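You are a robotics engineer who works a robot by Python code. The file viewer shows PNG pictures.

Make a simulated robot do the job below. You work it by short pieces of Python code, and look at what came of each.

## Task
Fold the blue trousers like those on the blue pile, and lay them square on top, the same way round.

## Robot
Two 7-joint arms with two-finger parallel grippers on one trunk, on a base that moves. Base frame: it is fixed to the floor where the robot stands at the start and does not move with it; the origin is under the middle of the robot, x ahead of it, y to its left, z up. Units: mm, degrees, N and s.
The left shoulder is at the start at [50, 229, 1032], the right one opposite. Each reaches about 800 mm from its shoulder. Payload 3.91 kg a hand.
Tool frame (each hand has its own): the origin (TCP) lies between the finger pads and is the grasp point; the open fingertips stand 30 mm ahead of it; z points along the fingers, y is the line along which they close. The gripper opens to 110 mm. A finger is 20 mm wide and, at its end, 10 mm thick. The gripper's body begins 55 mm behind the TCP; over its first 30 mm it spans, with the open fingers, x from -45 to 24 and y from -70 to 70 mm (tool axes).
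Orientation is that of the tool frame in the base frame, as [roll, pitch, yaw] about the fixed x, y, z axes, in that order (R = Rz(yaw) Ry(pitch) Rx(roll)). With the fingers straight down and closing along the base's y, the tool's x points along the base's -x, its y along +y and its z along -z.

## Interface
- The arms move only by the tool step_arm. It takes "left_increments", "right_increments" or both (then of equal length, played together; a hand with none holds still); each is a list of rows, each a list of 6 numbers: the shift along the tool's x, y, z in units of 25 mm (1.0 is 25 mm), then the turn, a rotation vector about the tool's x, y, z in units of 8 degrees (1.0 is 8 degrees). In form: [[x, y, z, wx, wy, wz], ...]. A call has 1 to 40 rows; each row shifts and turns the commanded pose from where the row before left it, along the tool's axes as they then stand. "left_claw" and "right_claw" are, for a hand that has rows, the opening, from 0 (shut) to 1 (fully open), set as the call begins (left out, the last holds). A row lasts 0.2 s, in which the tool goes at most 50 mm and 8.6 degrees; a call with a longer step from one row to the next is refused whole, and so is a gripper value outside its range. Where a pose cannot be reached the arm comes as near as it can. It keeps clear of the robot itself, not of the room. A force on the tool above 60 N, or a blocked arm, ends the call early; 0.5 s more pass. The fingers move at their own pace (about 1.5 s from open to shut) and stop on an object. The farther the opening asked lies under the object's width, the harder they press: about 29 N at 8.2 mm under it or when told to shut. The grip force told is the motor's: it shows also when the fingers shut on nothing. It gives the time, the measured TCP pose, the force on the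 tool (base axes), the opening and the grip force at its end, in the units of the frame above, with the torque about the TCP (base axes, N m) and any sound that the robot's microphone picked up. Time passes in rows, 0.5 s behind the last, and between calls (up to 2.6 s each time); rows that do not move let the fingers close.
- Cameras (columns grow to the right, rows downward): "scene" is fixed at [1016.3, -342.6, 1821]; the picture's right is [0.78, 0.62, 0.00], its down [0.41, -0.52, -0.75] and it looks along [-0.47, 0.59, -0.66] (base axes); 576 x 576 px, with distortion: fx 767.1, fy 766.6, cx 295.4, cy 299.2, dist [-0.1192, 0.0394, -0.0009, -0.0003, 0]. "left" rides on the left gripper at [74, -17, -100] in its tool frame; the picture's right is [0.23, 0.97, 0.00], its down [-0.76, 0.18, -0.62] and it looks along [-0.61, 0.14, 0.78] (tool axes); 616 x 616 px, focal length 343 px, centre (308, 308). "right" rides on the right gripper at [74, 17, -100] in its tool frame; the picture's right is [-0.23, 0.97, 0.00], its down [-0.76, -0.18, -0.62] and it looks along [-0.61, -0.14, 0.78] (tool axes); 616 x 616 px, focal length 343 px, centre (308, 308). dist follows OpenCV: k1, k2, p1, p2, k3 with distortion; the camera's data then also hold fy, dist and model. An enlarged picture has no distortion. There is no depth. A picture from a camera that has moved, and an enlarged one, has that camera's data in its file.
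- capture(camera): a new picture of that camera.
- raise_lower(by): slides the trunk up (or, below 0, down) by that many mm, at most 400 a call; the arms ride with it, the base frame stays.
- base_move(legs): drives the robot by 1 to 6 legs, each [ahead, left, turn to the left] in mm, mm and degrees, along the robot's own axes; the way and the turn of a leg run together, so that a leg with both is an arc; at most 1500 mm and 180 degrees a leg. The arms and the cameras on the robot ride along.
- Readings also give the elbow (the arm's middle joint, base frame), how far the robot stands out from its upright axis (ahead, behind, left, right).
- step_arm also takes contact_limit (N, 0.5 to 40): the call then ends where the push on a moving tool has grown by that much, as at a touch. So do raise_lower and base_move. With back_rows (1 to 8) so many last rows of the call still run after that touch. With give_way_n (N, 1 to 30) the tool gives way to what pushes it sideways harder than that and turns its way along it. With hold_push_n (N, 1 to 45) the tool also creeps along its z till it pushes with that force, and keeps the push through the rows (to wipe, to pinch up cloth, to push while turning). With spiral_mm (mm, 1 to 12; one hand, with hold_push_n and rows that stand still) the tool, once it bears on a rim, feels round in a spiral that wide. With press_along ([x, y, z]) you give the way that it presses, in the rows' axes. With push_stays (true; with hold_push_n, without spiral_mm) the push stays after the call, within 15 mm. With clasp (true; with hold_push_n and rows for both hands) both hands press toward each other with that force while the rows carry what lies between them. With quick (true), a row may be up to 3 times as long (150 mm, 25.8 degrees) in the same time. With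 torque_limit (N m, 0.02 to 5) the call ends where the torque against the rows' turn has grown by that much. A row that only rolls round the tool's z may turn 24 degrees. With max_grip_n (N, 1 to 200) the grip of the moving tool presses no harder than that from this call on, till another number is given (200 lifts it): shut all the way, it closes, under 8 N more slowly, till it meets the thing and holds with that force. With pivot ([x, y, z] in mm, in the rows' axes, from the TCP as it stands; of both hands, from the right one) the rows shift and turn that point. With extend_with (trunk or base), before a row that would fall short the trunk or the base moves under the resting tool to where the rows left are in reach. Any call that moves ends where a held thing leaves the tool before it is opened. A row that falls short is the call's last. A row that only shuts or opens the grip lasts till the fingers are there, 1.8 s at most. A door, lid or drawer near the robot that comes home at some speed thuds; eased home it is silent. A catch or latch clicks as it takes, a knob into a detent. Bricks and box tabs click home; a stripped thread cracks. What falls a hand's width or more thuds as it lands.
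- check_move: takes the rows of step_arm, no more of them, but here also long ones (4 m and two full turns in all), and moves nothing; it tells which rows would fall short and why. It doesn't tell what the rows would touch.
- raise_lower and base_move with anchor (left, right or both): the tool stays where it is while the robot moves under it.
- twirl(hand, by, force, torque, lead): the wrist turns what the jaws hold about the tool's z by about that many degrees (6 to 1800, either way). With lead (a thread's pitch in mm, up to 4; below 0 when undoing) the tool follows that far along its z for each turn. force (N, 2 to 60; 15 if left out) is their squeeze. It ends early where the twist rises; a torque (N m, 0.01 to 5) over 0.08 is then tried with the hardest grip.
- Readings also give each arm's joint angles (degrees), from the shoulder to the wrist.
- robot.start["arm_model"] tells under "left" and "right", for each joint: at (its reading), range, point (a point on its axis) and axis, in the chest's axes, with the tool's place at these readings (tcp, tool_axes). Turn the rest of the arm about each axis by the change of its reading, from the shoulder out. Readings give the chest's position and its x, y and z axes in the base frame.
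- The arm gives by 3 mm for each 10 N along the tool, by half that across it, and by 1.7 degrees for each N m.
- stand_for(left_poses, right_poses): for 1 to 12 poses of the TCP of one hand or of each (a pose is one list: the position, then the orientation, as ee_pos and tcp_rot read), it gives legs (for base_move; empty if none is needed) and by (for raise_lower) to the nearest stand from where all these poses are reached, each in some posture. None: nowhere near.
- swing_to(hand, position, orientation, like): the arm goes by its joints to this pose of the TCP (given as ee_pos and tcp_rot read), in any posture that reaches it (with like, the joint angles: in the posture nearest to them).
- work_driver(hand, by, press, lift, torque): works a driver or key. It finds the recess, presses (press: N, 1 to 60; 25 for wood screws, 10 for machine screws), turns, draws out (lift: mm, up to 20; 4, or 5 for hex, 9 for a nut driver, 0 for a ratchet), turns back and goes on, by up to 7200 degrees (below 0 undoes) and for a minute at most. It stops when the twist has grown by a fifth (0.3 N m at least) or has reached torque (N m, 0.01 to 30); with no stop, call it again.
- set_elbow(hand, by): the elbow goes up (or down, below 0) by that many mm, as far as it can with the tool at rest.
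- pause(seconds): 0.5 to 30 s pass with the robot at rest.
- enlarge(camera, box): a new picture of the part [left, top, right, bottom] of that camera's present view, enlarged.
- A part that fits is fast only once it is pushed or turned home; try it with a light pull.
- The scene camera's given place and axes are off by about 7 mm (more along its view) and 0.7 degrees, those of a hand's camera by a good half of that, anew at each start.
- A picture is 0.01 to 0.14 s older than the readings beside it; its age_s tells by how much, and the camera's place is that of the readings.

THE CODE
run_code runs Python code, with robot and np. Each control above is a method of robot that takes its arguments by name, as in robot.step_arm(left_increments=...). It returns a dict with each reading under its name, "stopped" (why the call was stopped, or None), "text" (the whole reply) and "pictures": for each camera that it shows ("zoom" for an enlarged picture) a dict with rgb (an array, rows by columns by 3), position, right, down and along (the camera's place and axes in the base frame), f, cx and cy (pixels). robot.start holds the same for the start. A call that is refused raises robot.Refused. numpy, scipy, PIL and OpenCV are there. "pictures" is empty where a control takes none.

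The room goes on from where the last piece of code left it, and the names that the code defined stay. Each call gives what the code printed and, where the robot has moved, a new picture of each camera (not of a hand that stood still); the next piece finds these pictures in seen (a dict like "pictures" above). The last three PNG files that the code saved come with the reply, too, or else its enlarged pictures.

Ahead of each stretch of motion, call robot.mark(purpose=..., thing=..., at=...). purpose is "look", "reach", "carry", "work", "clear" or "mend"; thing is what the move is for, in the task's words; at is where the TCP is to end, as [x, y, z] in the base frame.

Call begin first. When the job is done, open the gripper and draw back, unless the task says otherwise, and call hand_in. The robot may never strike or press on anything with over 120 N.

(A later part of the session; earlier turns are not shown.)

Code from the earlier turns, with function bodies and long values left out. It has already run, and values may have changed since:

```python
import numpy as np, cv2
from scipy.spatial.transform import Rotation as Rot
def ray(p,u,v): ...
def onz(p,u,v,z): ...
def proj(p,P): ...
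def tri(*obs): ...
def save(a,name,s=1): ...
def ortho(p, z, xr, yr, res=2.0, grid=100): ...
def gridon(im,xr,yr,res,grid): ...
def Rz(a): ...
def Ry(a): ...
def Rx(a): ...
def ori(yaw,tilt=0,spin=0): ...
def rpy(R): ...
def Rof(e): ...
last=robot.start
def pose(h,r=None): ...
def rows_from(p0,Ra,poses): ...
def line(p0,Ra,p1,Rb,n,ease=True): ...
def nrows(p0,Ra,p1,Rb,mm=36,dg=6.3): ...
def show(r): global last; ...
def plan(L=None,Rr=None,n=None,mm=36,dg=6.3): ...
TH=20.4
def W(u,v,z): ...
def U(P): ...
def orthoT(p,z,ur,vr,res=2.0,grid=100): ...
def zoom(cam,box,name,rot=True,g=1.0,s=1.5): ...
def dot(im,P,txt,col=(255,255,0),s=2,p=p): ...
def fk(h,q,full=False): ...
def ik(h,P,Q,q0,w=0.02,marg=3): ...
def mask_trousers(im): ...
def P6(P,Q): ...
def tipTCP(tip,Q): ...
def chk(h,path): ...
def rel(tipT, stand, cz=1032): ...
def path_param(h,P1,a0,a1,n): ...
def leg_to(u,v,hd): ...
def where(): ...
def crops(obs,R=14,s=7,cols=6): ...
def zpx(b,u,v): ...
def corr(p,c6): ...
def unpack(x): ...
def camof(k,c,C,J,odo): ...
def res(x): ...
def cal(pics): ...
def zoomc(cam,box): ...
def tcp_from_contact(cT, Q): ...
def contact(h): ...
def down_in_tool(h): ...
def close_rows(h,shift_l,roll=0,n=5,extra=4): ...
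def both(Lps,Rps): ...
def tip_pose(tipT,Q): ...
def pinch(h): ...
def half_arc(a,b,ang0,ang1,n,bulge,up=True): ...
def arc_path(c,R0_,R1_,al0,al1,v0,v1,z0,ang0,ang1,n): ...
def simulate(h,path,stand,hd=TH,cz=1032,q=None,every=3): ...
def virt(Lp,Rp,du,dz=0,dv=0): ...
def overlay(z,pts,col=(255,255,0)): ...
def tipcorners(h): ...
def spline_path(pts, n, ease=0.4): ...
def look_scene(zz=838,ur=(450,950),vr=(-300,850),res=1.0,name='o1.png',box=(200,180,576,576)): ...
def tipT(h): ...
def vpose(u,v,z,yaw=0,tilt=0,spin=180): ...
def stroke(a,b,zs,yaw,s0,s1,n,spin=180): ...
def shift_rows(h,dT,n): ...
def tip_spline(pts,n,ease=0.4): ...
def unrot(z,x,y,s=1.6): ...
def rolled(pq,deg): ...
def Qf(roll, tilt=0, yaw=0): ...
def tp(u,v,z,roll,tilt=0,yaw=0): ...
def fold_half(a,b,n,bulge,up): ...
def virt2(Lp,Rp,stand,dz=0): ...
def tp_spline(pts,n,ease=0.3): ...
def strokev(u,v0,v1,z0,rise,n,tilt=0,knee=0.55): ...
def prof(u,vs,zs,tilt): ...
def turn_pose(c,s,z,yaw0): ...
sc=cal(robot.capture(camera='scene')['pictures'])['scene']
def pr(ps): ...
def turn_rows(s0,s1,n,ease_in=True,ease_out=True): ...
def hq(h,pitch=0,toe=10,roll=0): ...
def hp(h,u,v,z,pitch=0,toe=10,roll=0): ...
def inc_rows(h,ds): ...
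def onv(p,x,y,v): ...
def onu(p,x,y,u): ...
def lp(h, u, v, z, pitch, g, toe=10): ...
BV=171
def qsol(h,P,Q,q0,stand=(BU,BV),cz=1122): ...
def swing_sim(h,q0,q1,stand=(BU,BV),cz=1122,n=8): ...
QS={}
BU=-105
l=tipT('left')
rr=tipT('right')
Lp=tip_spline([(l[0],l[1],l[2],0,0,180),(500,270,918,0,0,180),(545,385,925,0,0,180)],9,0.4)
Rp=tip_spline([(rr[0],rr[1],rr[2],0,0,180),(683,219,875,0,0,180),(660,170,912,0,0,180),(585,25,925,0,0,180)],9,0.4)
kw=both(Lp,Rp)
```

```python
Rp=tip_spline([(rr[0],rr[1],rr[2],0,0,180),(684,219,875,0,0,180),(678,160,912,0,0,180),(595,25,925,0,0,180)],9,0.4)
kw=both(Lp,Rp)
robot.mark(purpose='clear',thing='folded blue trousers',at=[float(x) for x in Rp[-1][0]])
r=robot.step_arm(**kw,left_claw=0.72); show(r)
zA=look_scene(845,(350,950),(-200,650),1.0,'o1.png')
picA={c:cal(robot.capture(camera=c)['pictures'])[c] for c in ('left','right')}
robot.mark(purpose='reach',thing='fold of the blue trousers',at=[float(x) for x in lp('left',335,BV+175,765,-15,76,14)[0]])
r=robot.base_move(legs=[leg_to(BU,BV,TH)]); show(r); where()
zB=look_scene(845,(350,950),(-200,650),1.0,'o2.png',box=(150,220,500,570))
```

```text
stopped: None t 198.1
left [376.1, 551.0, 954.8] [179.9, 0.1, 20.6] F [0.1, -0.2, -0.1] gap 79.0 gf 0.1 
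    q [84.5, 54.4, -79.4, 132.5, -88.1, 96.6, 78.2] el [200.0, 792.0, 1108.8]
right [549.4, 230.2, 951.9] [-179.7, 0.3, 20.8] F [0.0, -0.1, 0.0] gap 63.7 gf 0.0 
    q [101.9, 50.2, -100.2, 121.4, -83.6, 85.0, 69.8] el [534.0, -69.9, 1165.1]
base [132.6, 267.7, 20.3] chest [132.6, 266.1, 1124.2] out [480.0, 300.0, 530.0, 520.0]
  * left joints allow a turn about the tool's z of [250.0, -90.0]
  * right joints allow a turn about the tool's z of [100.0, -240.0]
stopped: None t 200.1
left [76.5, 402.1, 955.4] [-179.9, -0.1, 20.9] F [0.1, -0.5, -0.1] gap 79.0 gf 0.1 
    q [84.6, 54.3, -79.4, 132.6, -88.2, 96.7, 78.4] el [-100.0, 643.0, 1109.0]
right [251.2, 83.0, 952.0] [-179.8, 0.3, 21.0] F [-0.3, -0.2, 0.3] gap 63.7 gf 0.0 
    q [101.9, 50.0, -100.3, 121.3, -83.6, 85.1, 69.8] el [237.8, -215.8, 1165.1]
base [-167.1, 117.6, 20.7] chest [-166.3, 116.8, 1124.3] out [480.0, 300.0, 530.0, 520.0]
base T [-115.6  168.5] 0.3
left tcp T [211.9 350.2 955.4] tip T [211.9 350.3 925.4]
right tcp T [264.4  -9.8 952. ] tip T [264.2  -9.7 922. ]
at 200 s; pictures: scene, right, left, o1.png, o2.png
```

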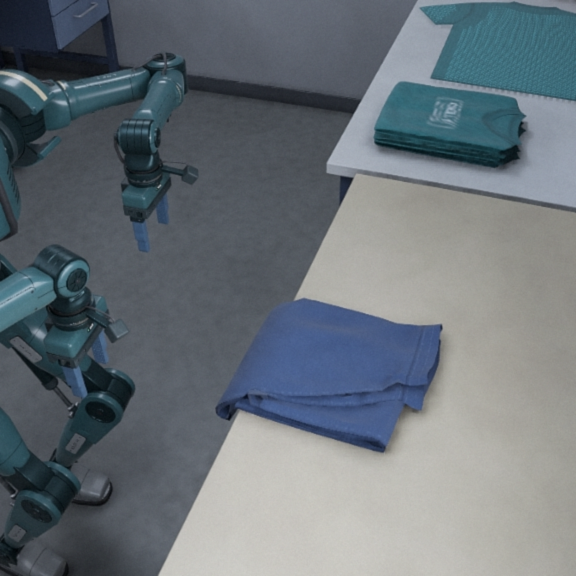

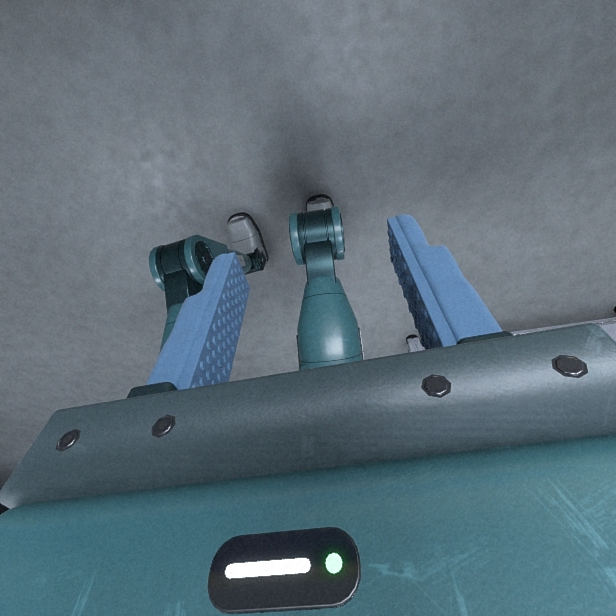

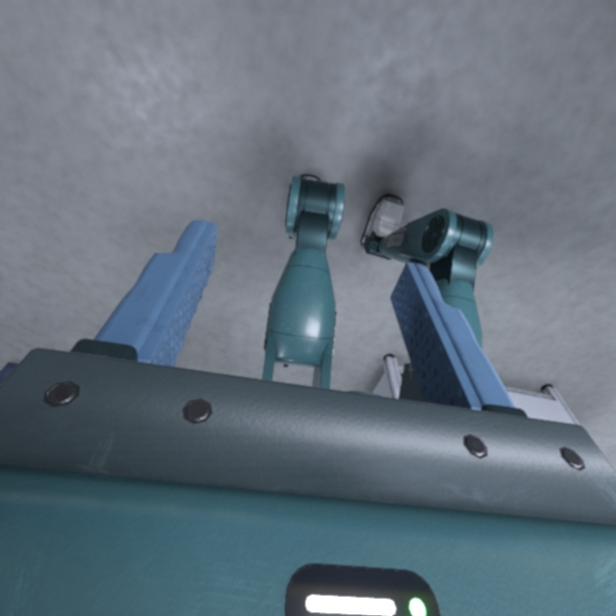

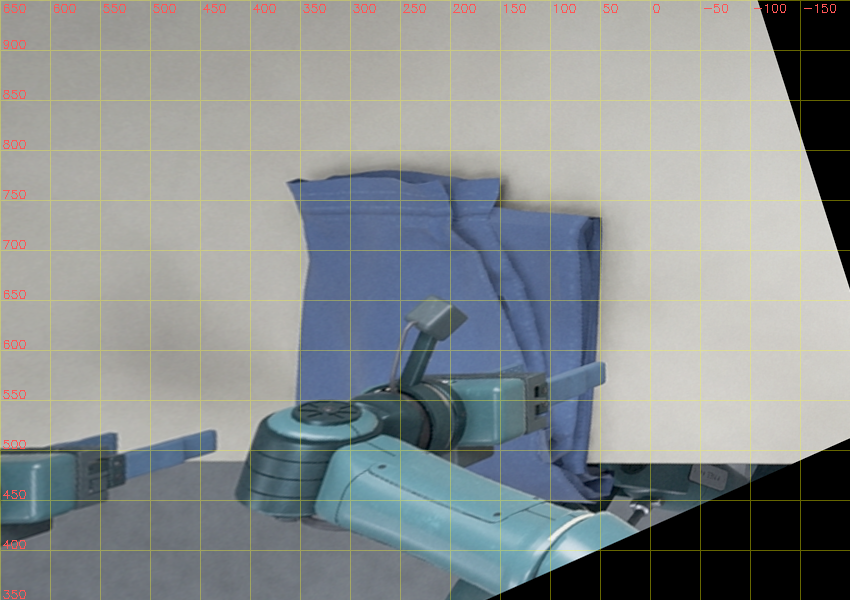

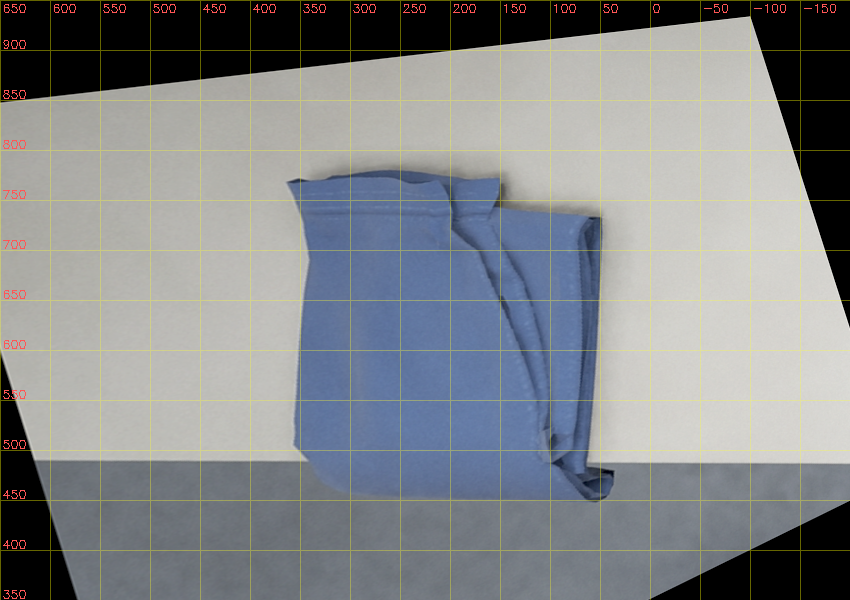

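```python
import os,glob
print(os.getcwd(),sorted([(round(os.path.getmtime(f)%100000),f) for f in glob.glob('*.png')]))
z=zoomc('scene',[205,255,455,505]); save(255*(z['rgb']/255)**0.6,'z1.png',1.6)
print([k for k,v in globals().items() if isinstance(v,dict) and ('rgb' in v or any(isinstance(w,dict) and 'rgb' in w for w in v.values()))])
```

```text
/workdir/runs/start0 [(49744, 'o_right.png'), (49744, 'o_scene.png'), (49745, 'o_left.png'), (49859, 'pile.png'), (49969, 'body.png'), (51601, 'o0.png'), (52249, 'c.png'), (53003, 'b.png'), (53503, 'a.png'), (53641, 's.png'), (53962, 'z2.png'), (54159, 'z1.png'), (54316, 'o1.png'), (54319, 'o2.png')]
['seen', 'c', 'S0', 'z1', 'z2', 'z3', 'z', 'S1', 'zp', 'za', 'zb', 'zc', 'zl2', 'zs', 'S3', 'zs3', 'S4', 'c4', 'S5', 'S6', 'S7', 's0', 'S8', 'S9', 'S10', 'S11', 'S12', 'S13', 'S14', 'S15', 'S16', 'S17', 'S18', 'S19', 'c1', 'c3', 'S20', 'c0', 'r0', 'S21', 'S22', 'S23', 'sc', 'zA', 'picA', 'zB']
at 200 s; pictures: z1.png
```

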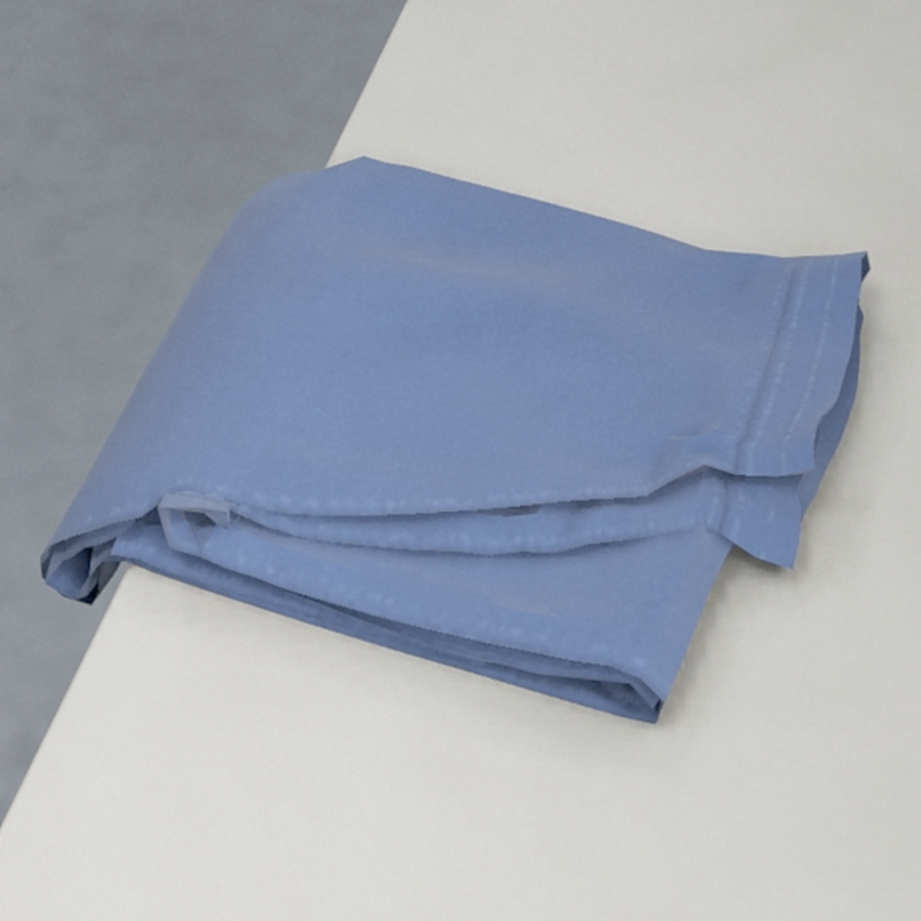

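View /workdir/runs/start0/pile.png

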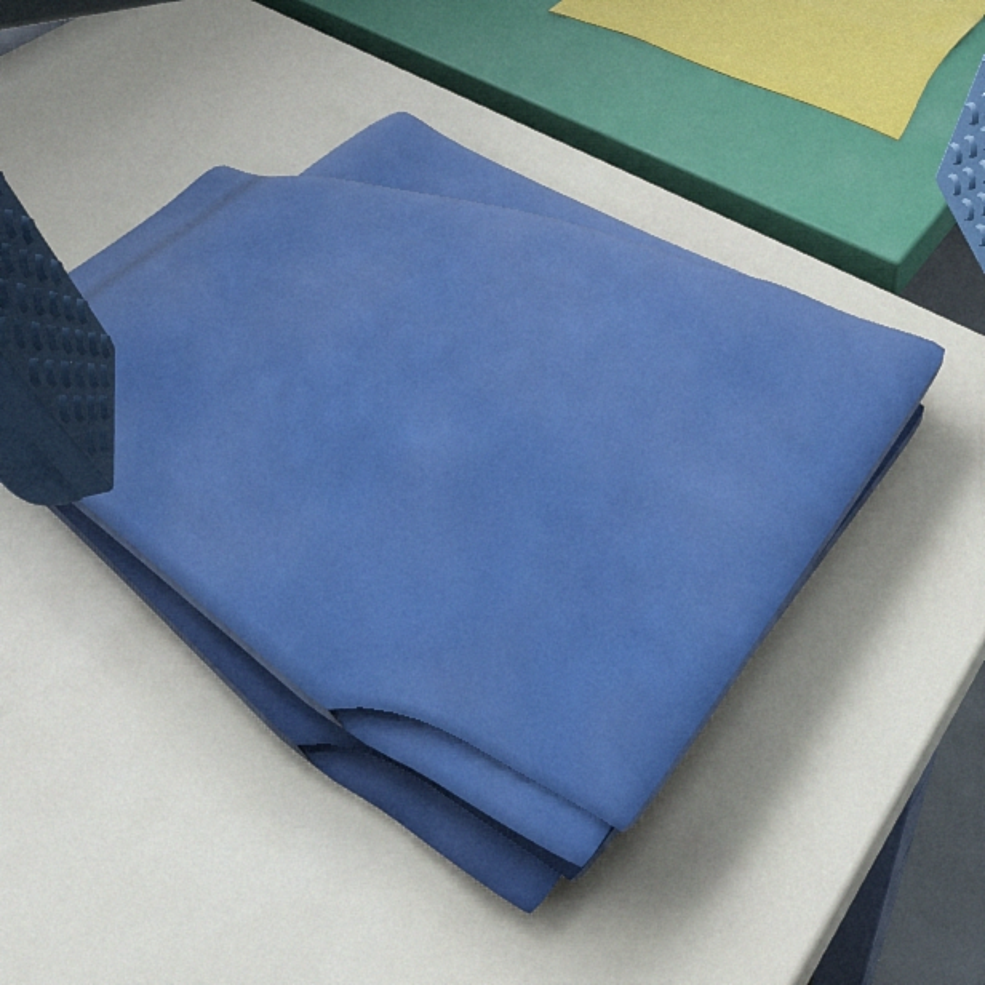

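```python
def thumb(p,s=380):
    im=(255*(p['rgb']/255)**0.7).astype(np.uint8); return cv2.resize(im,(s,s),interpolation=cv2.INTER_AREA)
ims=[]
for k in ['z1','z3','zp','za','zb','zc','zl2','zs','zs3']:
    p=globals()[k]
    if 'rgb' in p:
        t=thumb(p).copy(); cv2.putText(t,k,(5,20),0,0.7,(255,255,0),2); ims.append(t)
while len(ims)%3: ims.append(np.zeros_like(ims[0]))
save(np.vstack([np.hstack(ims[i:i+3]) for i in range(0,len(ims),3)]),'m.png')
```

```text
at 200 s; pictures: m.png
```

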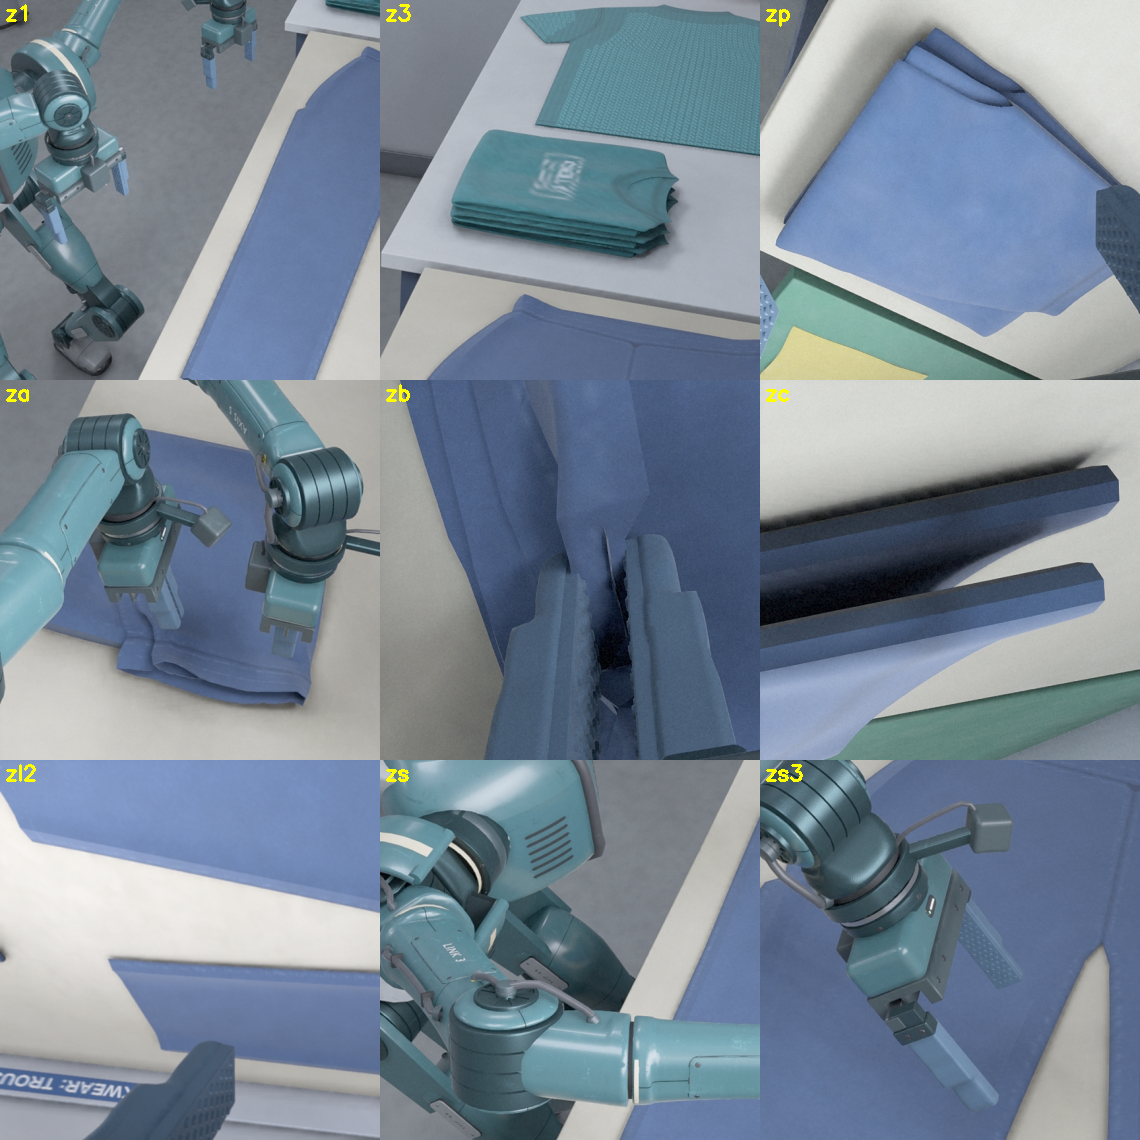

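```python
x,y,hd=last['robot x, y, heading']; bs=U(np.array([x,y,0]))[:2]
tg={}
for h,vv in (('left',BV+170),('right',BV-172)):
    P,Q=lp(h,340,vv,765,-15,78,14)
    q1,e1,e2=qsol(h,P,Q,QS[h],stand=bs,cz=1124); tg[h]=(P,Q,q1)
    print(h,q1,e1); swing_sim(h,last[h+'_joint angles'],q1,stand=bs,cz=1124,n=4)
P,Q,q1=tg['left']
r=robot.swing_to(hand='left',position=[float(a) for a in P],orientation=[float(a) for a in rpy(Q)],like=[float(a) for a in q1]); show(r); where()
```

```text
left [ 19.3  48.1 -80.3  99.9 -94.  -67.5  43.8] 7.601506468457045e-05
left 0.0 tip [211.9 350.4 924.6] cam [ 285.7  350.7 1054.8] wr [ 211.6  350.3 1144.6] el [ 130.7  637.8 1109.1]
left 0.25 tip [242.9 219.4 882.5] cam [317.3 304.3 980.7] wr [ 243.9  356.4 1054.6] el [ 124.5  632.4 1052.2]
left 0.5 tip [305.9 169.2 873.5] cam [339.  308.7 916.2] wr [243.  366.  949.1] el [101.5 626.8 997.7]
left 0.75 tip [356.9 221.5 847.4] cam [319.  366.2 842.1] wr [203.2 378.9 841.1] el [ 62.8 621.1 950.9]
left 1.0 tip [330.2 343.4 802.7] cam [226.3 445.6 769. ] wr [124.  394.8 745.7] el [ 10.9 615.2 916.1]
right [ 19.3  47.7 -80.3  99.9 -94.  -67.5  43.4] 0.00010612421535343259
right 0.0 tip [262.5  -9.8 921.1] cam [ 337.5   -9.5 1050.5] wr [ 264.1  -10.4 1141.1] el [ 144.9 -285.3 1164.7]
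right 0.25 tip [291.6 115.4 867.4] cam [358.5  33.8 973.4] wr [ 279.8  -16.6 1043. ] el [ 148.4 -283.1 1089.2]
right 0.5 tip [335.5 165.6 856.4] cam [362.8  28.3 909.1] wr [263.5 -26.  936.8] el [ 125.2 -280.8 1016.4]
right 0.75 tip [366.7 117.1 839. ] cam [327.4 -27.2 838.7] wr [211.5 -38.7 833.5] el [  77.7 -278.7  955.5]
right 1.0 tip [330.2  -3.4 802.7] cam [ 226.3 -105.6  769. ] wr [124.  -54.8 745.8] el [  11.4 -276.6  914.5]
Traceback (most recent call last):
  File "code108", line 8, in <module>
    r=robot.swing_to(hand='left',position=[float(a) for a in P],orientation=[float(a) for a in rpy(Q)],like=[float(a) for a in q1]); show(r); where()
Refused: it found no way there; nothing moved
at 200 s; pictures: scene
```

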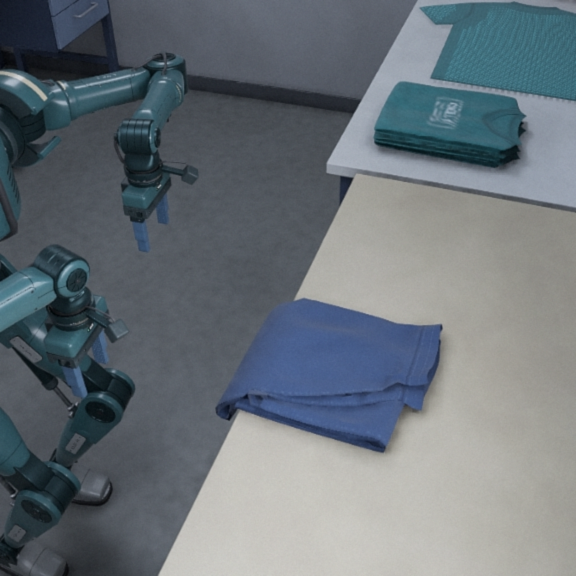

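```python
for h in ('left',):
    P,Q,q1=tg[h]
    print(robot.check_move(**{h+'_increments':rows_from(*pose(h),line(*pose(h),P,Q,20))})['text'])
    print(robot.stand_for(**{h+'_poses':[[float(a) for a in (*P,*rpy(Q))]]})['text'])
    print(rpy(Q), np.abs(Rof(rpy(Q))-Q).max())
```

```text
every row is in reach
legs: []
by: 0.0
[75.   0.  96.4] 5.551115123125783e-17
at 200 s; pictures: scene
```

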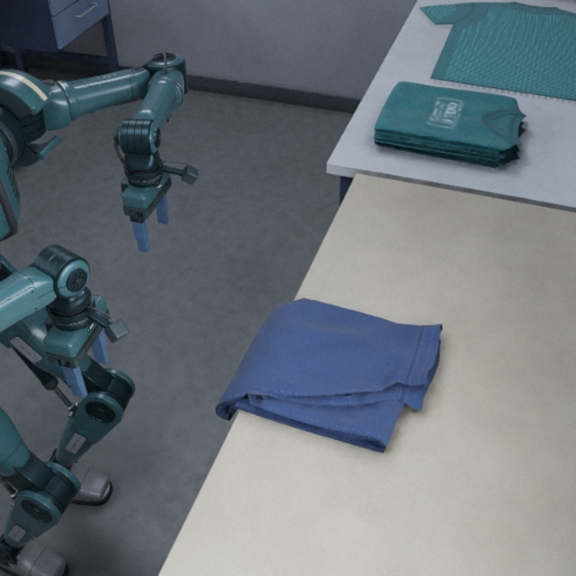

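```python
def fullpath(h,upto=99):
    vv=242 if h=='left' else 105; sg=1 if h=='left' else -1
    du=-215
    ps=line(*pose(h),*lp(h,400,vv+sg*25,748,-25,78,12),16)+[lp(h,470,vv,778,-28,76),lp(h,472,vv,815,-28,76),lp(h,478,vv,835,-14,76),lp(h,482,vv,842,0,76),hp(h,485,vv,850,0),hp(h,520,vv,950,10),hp(h,520,vv,1070,15),hp(h,520,vv,1190,20),hp(h,680,vv,1169,25),hp(h,540,vv,1030,20),hp(h,396,vv,885,15)]
    return ps[:upto]
c=robot.check_move(**both(fullpath('left'),fullpath('right'))); print(c)
```

```text
{'stopped': None, 'text': "left hand would fall short: row 20 (row 20: the arm would meet the robot's body; short by 17.0 mm and 12.0 degrees; another posture of the arm reaches the last pose; with extend_with the robot looks for a place from which the rows are in reach)\nright hand would fall short: row 20 (row 20: the arm would meet the robot's body; short by 19.0 mm and 13.0 degrees; another posture of the arm reaches the last pose; with extend_with the robot looks for a place from which the rows are in reach)", 'left hand would fall short': "row 20 (row 20: the arm would meet the robot's body; short by 17.0 mm and 12.0 degrees; another posture of the arm reaches the last pose; with extend_with the robot looks for a place from which the rows are in reach)", 'right hand would fall short': "row 20 (row 20: the arm would meet the robot's body; short by 19.0 mm and 13.0 degrees; another posture of the arm reaches the last pose; with extend_with the robot looks for a place from which the rows are in reach)", 'pictures': {}}
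at 200 s; pictures: scene
```

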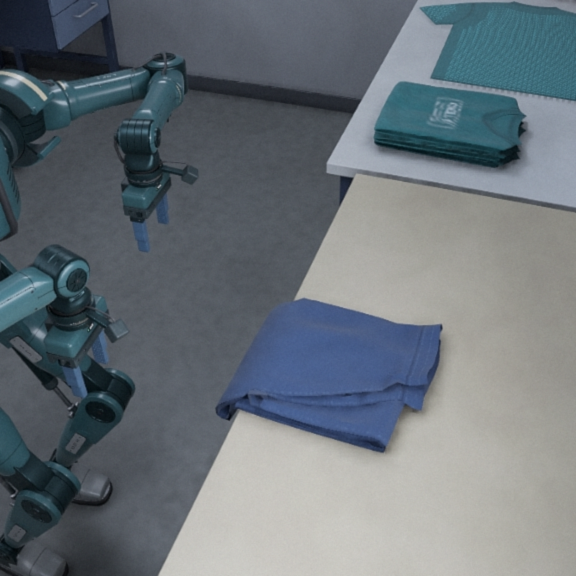

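```python
CH=np.array(last['chest position']); CA=np.array(last['chest axes']).T
def fkw(h,q):
    P,Q,pts=fk(h,q,True); return CA@P+CH,CA@Q,[CA@p+CH for p in pts]
def ikw(h,P,Q,q0): return ik(h,CA.T@(P-CH),CA.T@Q,q0)
def jpath(h,Pe,Qe,qg,n,bump):
    q0=np.array(last[h+'_joint angles']); q1=ikw(h,Pe,Qe,qg)[0]
    P0,Q0=pose(h); Pf,Qf_,_=fkw(h,q0); dP=P0-Pf; dR=Rot.from_matrix(Q0@Qf_.T).as_rotvec()
    out=[];qs=[]
    for t in np.arange(1,n+1)/n:
        s=0.6*t+0.4*(3*t*t-2*t**3)
        q=q0*(1-s)+q1*s+np.array(bump)*np.sin(np.pi*s)**1.0
        P,Q,pts=fkw(h,q); out.append((P+dP*(1-s),Rot.from_rotvec(dR*(1-s)).as_matrix()@Q)); qs.append((q,pts))
    return out,qs
def tail(h):
    vv=242 if h=='left' else 105; sg=1 if h=='left' else -1
    return [lp(h,415,vv+sg*10,750,-27,78,11),lp(h,470,vv,778,-28,76),lp(h,472,vv,815,-28,76),lp(h,478,vv,835,-14,76),lp(h,482,vv,842,0,76),hp(h,485,vv,850,0),hp(h,520,vv,950,10),hp(h,520,vv,1070,15),hp(h,520,vv,1190,20),hp(h,680,vv,1169,25),hp(h,540,vv,1030,20),hp(h,396,vv,885,15)]
for bump in ([0,15,0,-8,0,0,0],[-8,18,5,-5,0,0,0],[-15,18,10,-5,0,0,0]):
    JP={}
    for h,vv in (('left',BV+125),('right',BV-120)):
        JP[h]=jpath(h,*lp(h,350,vv,750,-20,78,12),QS[h],27,bump)
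    print('bump',bump)
    for i in range(0,27,3):
        (P,Q),(P2,Q2)=JP['left'][0][i],JP['right'][0][i]
        print(i,U(P+30*Q[:,2]),U(P2+30*Q2[:,2]),JP['left'][1][i][0],'el',U(JP['left'][1][i][1][3]))
    kw=both(JP['left'][0]+tail('left'),JP['right'][0]+tail('right'))
    print(max(np.linalg.norm(r_[3:])*8 for r_ in kw['left_increments'][:27]),max(np.linalg.norm(r_[:3])*25 for r_ in kw['left_increments'][:27]))
    print(robot.check_move(**kw)['text'])
```

```text
bump [0, 15, 0, -8, 0, 0, 0]
0 [219.1 341.4 918.1] [272.7  -1.6 914.2] [ 83.   55.  -79.4 131.  -88.4  92.7  77.6] el [ 126.1  639.9 1105. ]
3 [252.7 316.2 894.5] [308.6  19.6 889.1] [ 77.3  57.5 -79.6 124.9 -89.3  77.7  74.4] el [ 112.7  648.1 1088. ]
6 [303.5 304.2 868.8] [357.2  26.6 862.7] [ 70.1  60.  -79.7 117.8 -90.4  59.1  70.6] el [  96.3  655.7 1069.6]
9 [359.6 310.7 841.5] [405.4  17.  835.5] [ 62.   61.4 -79.9 110.5 -91.6  38.2  66.2] el [  81.2  659.8 1050.2]
12 [403.  324.4 816. ] [437.5   5.5 810.8] [ 53.5  60.7 -80.1 103.9 -92.9  15.9  61.6] el [  70.9  657.8 1027. ]
15 [422.4 328.1 797.4] [445.2   8.3 793. ] [ 44.8  57.5 -80.3  98.6 -94.2  -6.5  56.9] el [ 64.9 647.9 997.1]
18 [416.7 318.4 788. ] [429.3  25.3 784.8] [ 36.5  52.1 -80.5  94.7 -95.5 -28.   52.5] el [ 58.7 629.6 961.2]
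21 [392.1 305.5 786. ] [397.5  42.4 784.3] [ 29.   45.7 -80.6  92.  -96.6 -47.5  48.4] el [ 48.3 605.2 924.7]
24 [358.8 299.  786.6] [360.1  49.2 786.2] [ 22.8  39.7 -80.8  90.1 -97.6 -63.8  45. ] el [ 33.8 579.8 894.3]
5.675110392129968 20.30354997468923
every row is in reach
bump [-8, 18, 5, -5, 0, 0, 0]
0 [217.2 341.6 916.9] [270.5  -1.3 912.6] [ 82.4  55.2 -79.1 131.2 -88.4  92.7  77.6] el [ 124.9  640.7 1103.2]
3 [243.5 317.6 889. ] [298.2  20.8 882. ] [ 74.5  58.5 -77.8 126.  -89.3  77.7  74.4] el [ 106.3  651.4 1081.1]
6 [285.8 307.8 858.4] [337.7  26.8 849.4] [ 65.   61.9 -76.5 119.7 -90.4  59.1  70.6] el [  83.   661.4 1060. ]
9 [334.3 317.6 826.2] [378.2  13.8 816.4] [ 55.   64.  -75.5 113.1 -91.6  38.2  66.2] el [  61.4  667.3 1041. ]
12 [373.7 334.8 797.8] [406.6  -2.8 788.6] [ 45.5  63.7 -75.1 106.9 -92.9  15.9  61.6] el [  47.1  666.4 1020. ]
15 [394.8 341.7 779.4] [416.4  -4.5 772.1] [ 37.3  60.3 -75.6 101.4 -94.2  -6.5  56.9] el [ 40.5 656.7 992.2]
18 [395.7 332.8 773.3] [407.8  10.9 768.5] [ 30.7  54.3 -76.8  96.9 -95.5 -28.   52.5] el [ 37.7 637.4 957.9]
21 [379.8 316.7 776.5] [385.2  31.1 774.2] [ 25.5  47.  -78.4  93.3 -96.6 -47.5  48.4] el [ 34.2 610.6 922.8]
24 [354.5 303.7 783. ] [355.9  44.4 782.5] [ 21.5  40.1 -80.   90.6 -97.6 -63.8  45. ] el [ 28.4 581.9 893.7]
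5.723047708712796 19.393689259811843
every row is in reach
bump [-15, 18, 10, -5, 0, 0, 0]
0 [216.4 341.  916. ] [269.6  -0.2 911.5] [ 81.9  55.2 -78.7 131.2 -88.4  92.7  77.6] el [ 124.7  640.7 1101.6]
3 [240.  315.4 885.1] [293.9  24.9 877.1] [ 72.1  58.5 -76.1 126.  -89.3  77.7  74.4] el [ 104.4  651.5 1074.4]
6 [279.1 305.6 850.4] [329.6  32.  839.7] [ 60.5  61.9 -73.3 119.7 -90.4  59.1  70.6] el [  77.8  661.6 1049.5]
9 [324.2 317.6 813. ] [366.6  16.9 801.2] [ 48.8  64.  -71.  113.1 -91.6  38.2  66.2] el [  52.3  667.5 1029. ]
12 [360.8 338.5 780.4] [392.3  -3.8 769.2] [ 38.5  63.7 -70.1 106.9 -92.9  15.9  61.6] el [  34.6  666.6 1008.3]
15 [381.1 348.9 760.9] [401.7  -9.9 752.1] [ 30.7  60.3 -70.9 101.4 -94.2  -6.5  56.9] el [ 25.8 656.9 981.9]
18 [384.1 341.5 757.3] [395.8   3.2 751.7] [ 25.5  54.3 -73.1  96.9 -95.5 -28.   52.5] el [ 23.3 637.6 950. ]
21 [372.5 323.6 765.9] [377.8  24.4 763.3] [ 22.4  47.  -76.2  93.3 -96.6 -47.5  48.4] el [ 23.7 610.7 918. ]
24 [351.8 306.5 779. ] [353.3  41.6 778.4] [ 20.4  40.1 -79.2  90.6 -97.6 -63.8  45. ] el [ 24.1 581.9 892. ]
5.882136486116576 19.883185100761164
every row is in reach
at 200 s; pictures: scene
```

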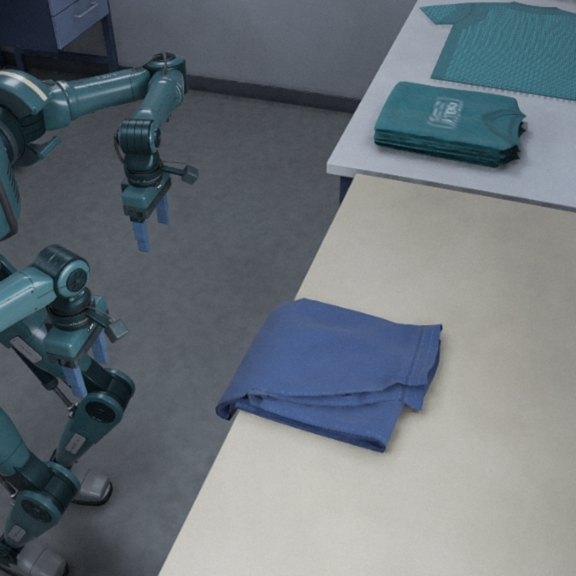

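```python
JP={}
for h,vv,bump in (('left',BV+110,[-13,17,7,1,0,0,0]),('right',BV-105,[-14,17,8,5,0,0,0])):
    JP[h]=jpath(h,*lp(h,385,vv,742,-22,78,12),QS[h],25,bump)
for i in range(0,25,2):
    (P,Q),(P2,Q2)=JP['left'][0][i],JP['right'][0][i]
    print(i,U(P+30*Q[:,2]),U(P2+30*Q2[:,2]),JP['left'][1][i][0])
c=robot.check_move(**both(JP['left'][0]+tail('left'),JP['right'][0]+tail('right')))['text']; print(c)
umax=max(U(P+30*Q[:,2])[0] for h in JP for P,Q in JP[h][0]); print(umax)
if c.startswith('every') and umax<400:
    robot.mark(purpose='reach',thing='fold of the blue trousers',at=[float(x) for x in JP['left'][0][-1][0]])
    r=robot.step_arm(**both(JP['left'][0],JP['right'][0]),left_claw=0.71,right_claw=0.71); show(r); where()
```

```text
0 [215.8 339.  915.4] [267.1   2.4 910.5] [ 82.   55.1 -78.9 131.3 -88.5  92.3  77.6]
2 [228.1 315.6 894.3] [275.3  28.  886.9] [ 75.6  56.8 -77.6 128.2 -89.1  81.9  75.7]
4 [248.1 295.5 872.6] [288.6  51.1 864.3] [ 68.3  58.7 -76.2 124.5 -89.9  69.4  73.4]
6 [275.9 283.4 850.3] [307.6  66.9 843.5] [ 60.5  60.2 -74.9 120.3 -90.8  55.4  70.8]
8 [308.4 281.3 827.7] [330.9  73.3 824.3] [ 52.7  61.  -73.8 115.7 -91.8  40.3  68.1]
10 [340.9 286.9 806.1] [355.4  71.9 807.3] [ 45.6  60.6 -73.2 110.8 -92.8  24.4  65.1]
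12 [368.9 295.6 788. ] [377.2  66.6 793.4] [ 39.4  58.7 -73.1 105.7 -93.9   8.3  62.2]
14 [389.3 302.3 775.2] [393.6  61.3 783.5] [ 34.4  55.2 -73.7 100.6 -94.9  -7.8  59.2]
16 [400.5 304.3 768.3] [402.5  58.2 777.8] [ 30.5  50.6 -74.9  95.5 -95.9 -23.4  56.4]
18 [402.4 301.5 766.9] [403.3  58.  775.6] [ 27.7  45.2 -76.3  90.7 -96.8 -38.   53.7]
20 [396.3 295.6 769.4] [396.6  59.5 775.7] [ 25.7  39.7 -77.9  86.3 -97.7 -51.2  51.3]
22 [384.6 289.2 773.7] [384.8  61.5 776.9] [ 24.2  34.5 -79.5  82.5 -98.4 -62.7  49.2]
24 [370.7 284.  778.1] [370.7  63.  778.1] [ 23.   30.3 -80.8  79.4 -99.  -72.1  47.4]
every row is in reach
403.87215318597106
at 200 s; pictures: scene
```

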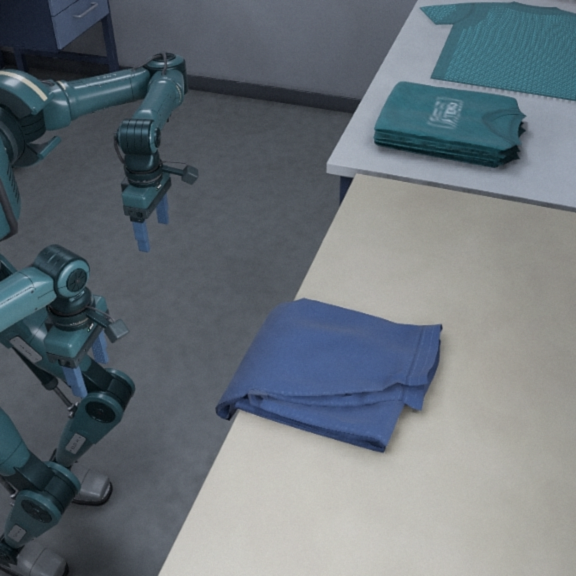

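```python
def jpath(h,Pe,Qe,qg,n,bump,bump2):
    q0=np.array(last[h+'_joint angles']); q1=ikw(h,Pe,Qe,qg)[0]
    P0,Q0=pose(h); Pf,Qf_,_=fkw(h,q0); dP=P0-Pf; dR=Rot.from_matrix(Q0@Qf_.T).as_rotvec()
    out=[];qs=[]
    for t in np.arange(1,n+1)/n:
        s=0.6*t+0.4*(3*t*t-2*t**3)
        q=q0*(1-s)+q1*s+np.array(bump)*np.sin(np.pi*s)+np.array(bump2)*np.sin(np.pi*s**1.9)
        P,Q,pts=fkw(h,q); out.append((P+dP*(1-s),Rot.from_rotvec(dR*(1-s)).as_matrix()@Q)); qs.append((q,pts))
    return out,qs
JP={}
for h,vv,bump in (('left',BV+110,[-11,17,7,0,0,0,0]),('right',BV-105,[-12,17,8,4,0,0,0])):
    JP[h]=jpath(h,*lp(h,385,vv,742,-22,78,12),QS[h],25,bump,[-5,2,0,7,0,0,0])
for i in range(0,25,2):
    (P,Q),(P2,Q2)=JP['left'][0][i],JP['right'][0][i]
    print(i,U(P+30*Q[:,2]),U(P2+30*Q2[:,2]),JP['left'][1][i][0])
c=robot.check_move(**both(JP['left'][0]+tail('left'),JP['right'][0]+tail('right')))['text']; print(c)
umax=max(U(P+30*Q[:,2])[0] for h in JP for P,Q in JP[h][0]); print(umax)
if c.startswith('every') and umax<388:
    robot.mark(purpose='reach',thing='fold of the blue trousers',at=[float(x) for x in JP['left'][0][-1][0]])
    r=robot.step_arm(**both(JP['left'][0],JP['right'][0]),left_claw=0.71,right_claw=0.71); show(r); where()
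```

```text
0 [216.6 339.2 916.2] [267.9   2.3 911.4] [ 82.1  55.1 -78.9 131.2 -88.5  92.3  77.6]
2 [230.  316.1 896.3] [277.4  27.5 889.2] [ 76.   56.9 -77.6 128.1 -89.1  81.9  75.7]
4 [249.4 296.2 875.3] [289.9  50.5 867.4] [ 68.8  58.9 -76.2 124.7 -89.9  69.4  73.4]
6 [273.4 283.3 853.5] [305.   67.1 846.8] [ 60.8  60.7 -74.9 121.1 -90.8  55.4  70.8]
8 [298.6 278.4 831.2] [320.7  76.2 827.5] [ 52.6  61.8 -73.8 117.5 -91.8  40.3  68.1]
10 [321.  278.8 810. ] [334.6  79.5 810.3] [ 44.6  61.8 -73.2 113.9 -92.8  24.4  65.1]
12 [338.4 281.1 792.1] [345.6  79.7 796.4] [ 37.4  60.3 -73.1 110.3 -93.9   8.3  62.2]
14 [351.3 283.  779.2] [354.3  78.5 786.4] [ 31.5  57.1 -73.7 106.3 -94.9  -7.8  59.2]
16 [360.9 284.5 771.5] [361.8  75.9 780. ] [ 27.1  52.6 -74.9 101.7 -95.9 -23.4  56.4]
18 [368.1 285.7 768.5] [368.3  72.1 776.4] [ 24.5  47.  -76.3  96.4 -96.8 -38.   53.7]
20 [372.5 286.1 769.4] [372.6  68.1 775.4] [ 23.2  40.9 -77.9  90.4 -97.7 -51.2  51.3]
22 [373.4 285.5 773.1] [373.5  64.9 776.2] [ 22.9  35.2 -79.5  84.5 -98.4 -62.7  49.2]
24 [370.7 284.  778.1] [370.7  63.  778.1] [ 23.   30.3 -80.8  79.4 -99.  -72.1  47.4]
every row is in reach
373.54181242314206
stopped: None t 205.6
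left [221.8, 392.0, 766.6] [68.1, 0.2, 98.6] F [1.1, -0.6, 1.1] gap 79.0 gf 0.0 
    q [10.4, 26.3, -60.1, 79.5, -114.7, -60.5, 51.1] el [-184.1, 484.8, 845.0]
right [302.4, 174.0, 766.0] [-68.1, -0.2, -57.6] F [-0.8, 0.0, 0.1] gap 77.8 gf 0.1 
    q [21.8, 28.8, -79.0, 79.1, -99.9, -71.3, 46.1] el [109.9, -165.0, 865.2]
base [-167.1, 117.6, 20.7] chest [-165.2, 117.4, 1124.6] out [500.0, 300.0, 420.0, 430.0]
  * left joints allow a turn about the tool's z of [190.0, -120.0]
  * right joints allow a turn about the tool's z of [120.0, -220.0]
base T [-115.6  168.5] 0.3
left tcp T [344.5 290.1 766.6] tip T [371.8 284.4 777.8]
right tcp T [344.1  57.7 766. ] tip T [371.3  63.5 777.2]
at 206 s; pictures: scene, right, left
```

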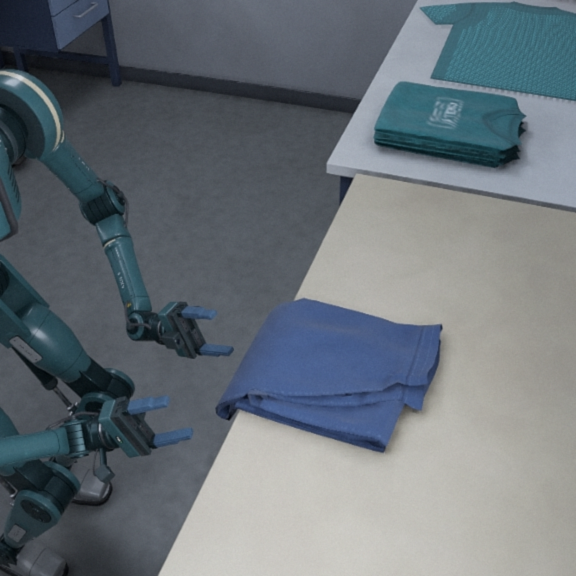

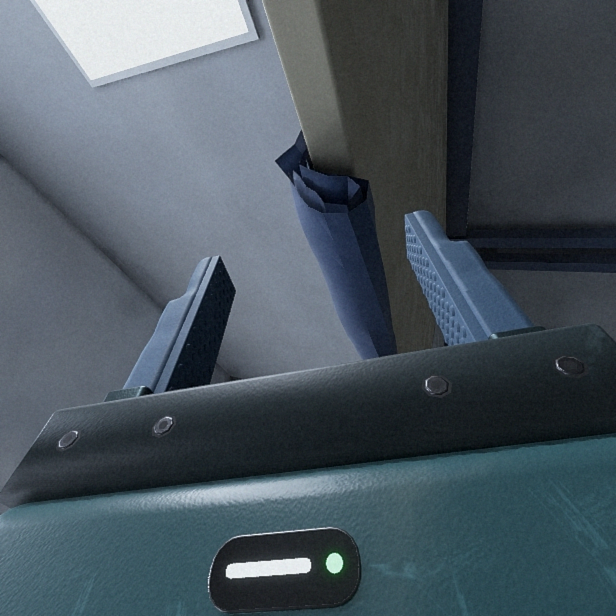

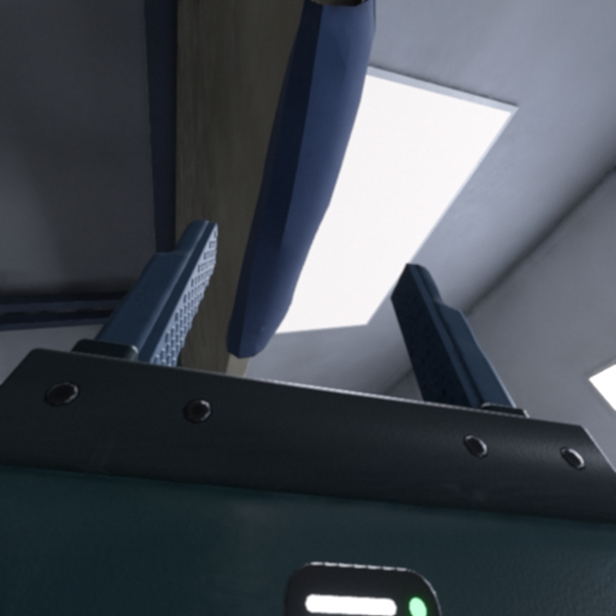

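```python
SG=cal(seen)
zs=zoomc('scene',[110,285,290,465])
def corners(h):
    P,Q=pose(h); g=last[h+'_finger_gap']/2
    return [P+Q@np.array([x,s*(g+t),30]) for x in(-10,10) for s in(-1,1) for t in (0,10)]
save(overlay(zs,corners('left')+corners('right')),'z1.png',1.6)
out=[]
for h,box in (('right',[220,60,480,400]),('left',[150,0,480,400])):
    p=SG[h]
    pts=[W(482,v,828.5) for v in range(-100,700,15)]
    im=overlay(p,pts)
    for P in [W(482,v,798.5) for v in range(-100,700,15)]:
        a,b=proj(p,P)[0]; cv2.circle(im,(int(round(a)),int(round(b))),1,(255,0,0),-1)
    out.append(im[0:420,130:500])
save(np.hstack(out),'z2.png',2)
```

```text
at 206 s; pictures: z1.png, z2.png
```

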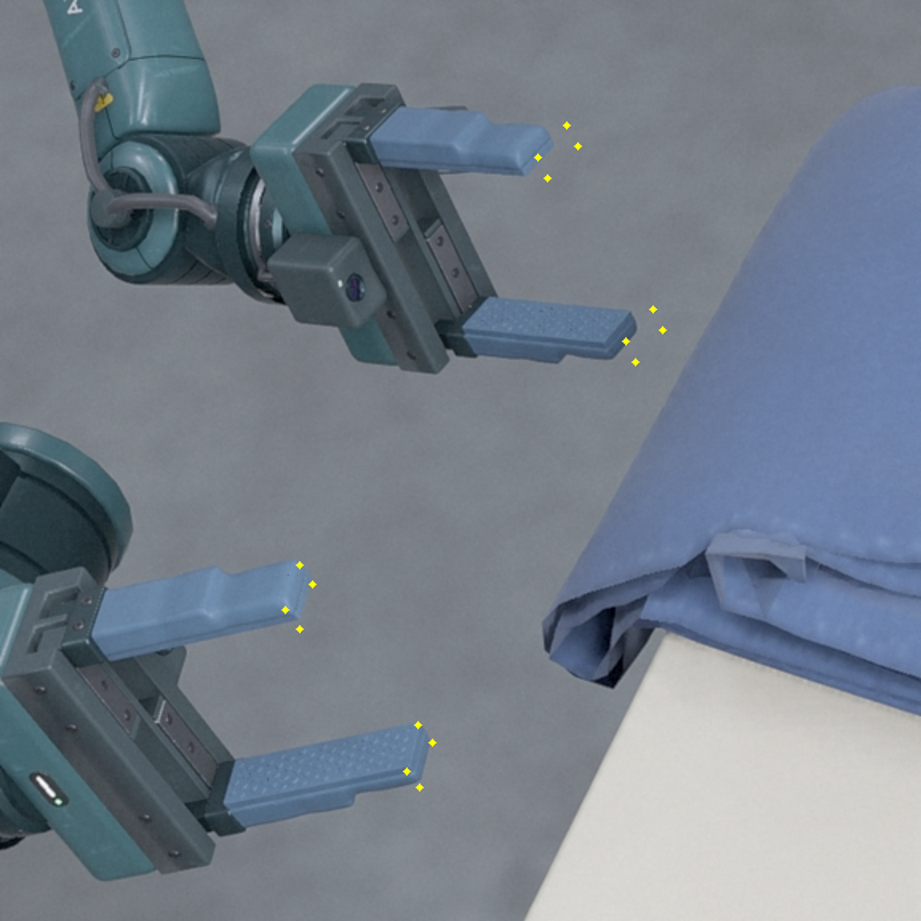

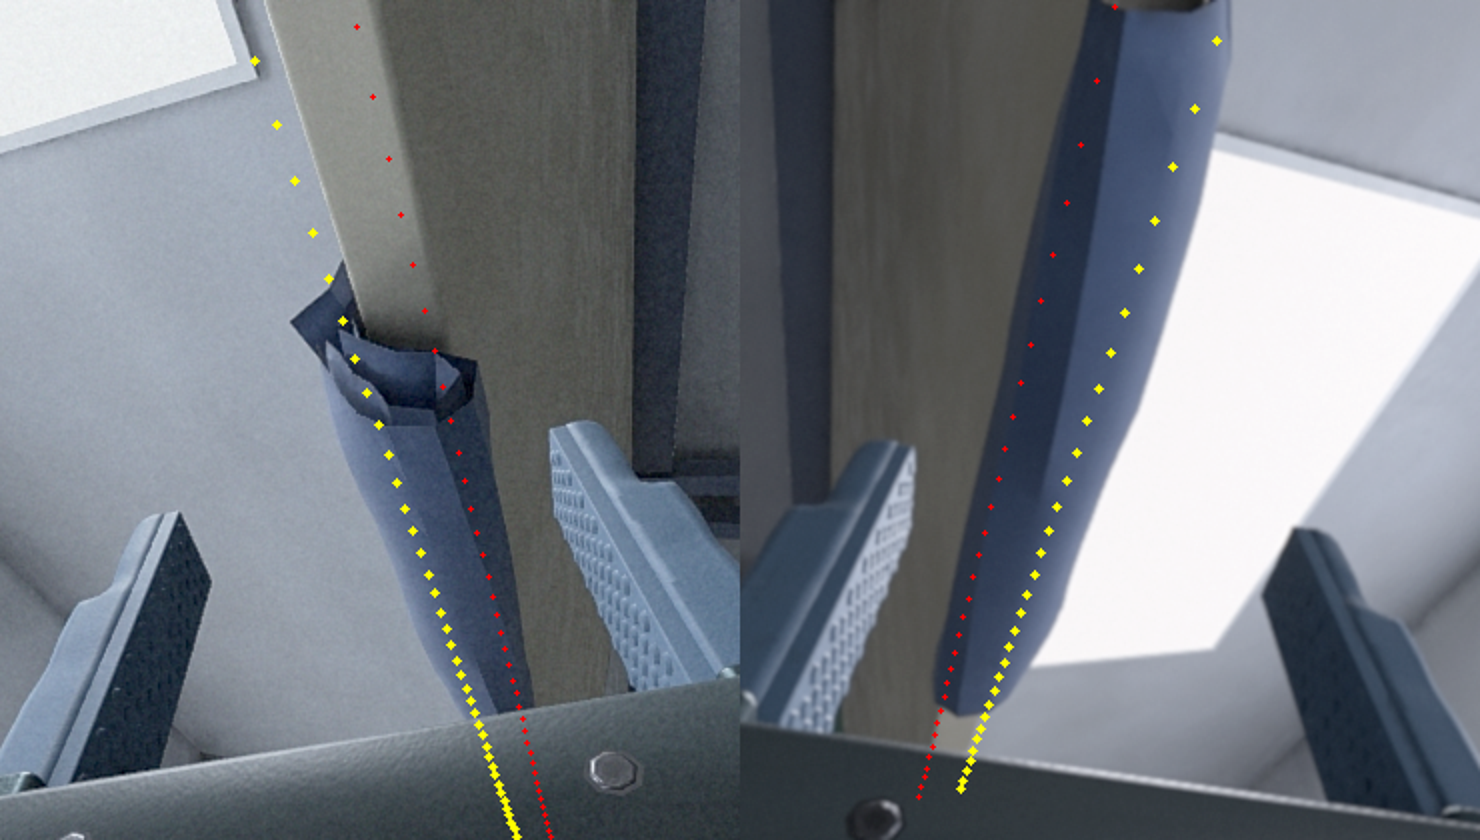

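```python
pR,pL=SG['right'],SG['left']
for px in [(476,362),(488,412),(505,520),(522,620),(533,700)]:
    print('R low',[onu(pR,130+px[0]/2,px[1]/2,u) for u in (445,460)])
for px in [(328,400),(360,480),(405,590),(440,680),(465,715)]:
    print('R top',[onu(pR,130+px[0]/2,px[1]/2,u) for u in (445,470)])
for px in [(268,0),(320,170),(355,290)]:
    print('R edge top',onu(pR,130+px[0]/2,px[1]/2,482))
for px in [(375,0),(412,180),(442,340)]:
    print('R edge bottom',onu(pR,130+px[0]/2,px[1]/2,482))
for px in [(1088,5),(1040,200),(1000,380),(965,540),(936,690)]:
    print('L low',[onu(pL,130+(px[0]-740)/2,px[1]/2,u) for u in (455,470)])
for px in [(1230,20),(1185,250),(1130,425),(1065,600),(1030,665)]:
    print('L top',[onu(pL,130+(px[0]-740)/2,px[1]/2,u) for u in (455,480)])
print('tri right corner',[ (U(t[0]),t[1]) for t in [tri((zs,612/1.6,686/1.6),(pR,368,181)),tri((zs,543/1.6,630/1.6),(pR,130+385/2,425/2)),tri((zs,612/1.6,686/1.6),(pL,130+(940-740)/2,705/2))]])
zl=zoomc('left',[200,300,320,420]); save(overlay(zl,[W(491,v,826) for v in range(-300,100,15)]),'z1.png',1.3)
zr=zoomc('right',[260,110,400,250]); save(255*(zr['rgb']/255)**0.55,'z2.png',1.3)
```

```text
R low [array([445. ,  77.6, 772.3]), array([460. ,  87.1, 777.2])]
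R low [array([445. ,  94.6, 771.5]), array([460. , 105.7, 776.4])]
R low [array([445. , 140.1, 772.7]), array([460. , 155.3, 777.6])]
R low [array([445. , 198. , 773.6]), array([460. , 218.2, 778.6])]
R low [array([445. , 262. , 775.8]), array([460. , 287.9, 781.1])]
R top [array([445. ,  86.4, 822.6]), array([470. , 103.7, 838.2])]
R top [array([445. , 120.6, 822.2]), array([470. , 142.9, 837.8])]
R top [array([445. , 182.4, 821.1]), array([470. , 213.9, 836.5])]
R top [array([445. , 253.1, 820.8]), array([470. , 294.9, 836.2])]
R top [array([445. , 286.1, 814.1]), array([470. , 332.8, 828.4])]
R edge top [482.   -5.3 819.5]
R edge top [482.   33.9 819.6]
R edge top [482.   70.4 820.3]
R edge bottom [482.    1.3 792.2]
R edge bottom [482.   41.6 792.8]
R edge bottom [482.   91.7 794.6]
L low [array([455. , 352.7, 781.6]), array([470. , 350.4, 787.5])]
L low [array([455. , 314.2, 780.6]), array([470. , 308.7, 786.3])]
L low [array([455. , 262.8, 780.5]), array([470. , 252.9, 786.2])]
L low [array([455. , 193.2, 780.6]), array([470. , 177.4, 786.4])]
L low [array([455. ,  87.5, 782.7]), array([470. ,  62.7, 788.6])]
L top [array([455. , 358. , 814.8]), array([480. , 355. , 829.2])]
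L top [array([455. , 308.8, 825.6]), array([480. , 298.8, 841.5])]
L top [array([455. , 248.9, 830.4]), array([480. , 230.4, 847. ])]
L top [array([455. , 152.2, 833.2]), array([480. , 120.1, 850.2])]
L top [array([455. , 100.8, 828.5]), array([480. ,  61.4, 844.8])]
tri right corner [(array([455.7,  85.5, 776.7]), [1.2, 1.2]), (array([431.1,  86.6, 798.3]), [0.2, 0.2]), (array([455.3,  78.3, 785.8]), [3.2, 3.2])]
at 206 s; pictures: z1.png, z2.png
```

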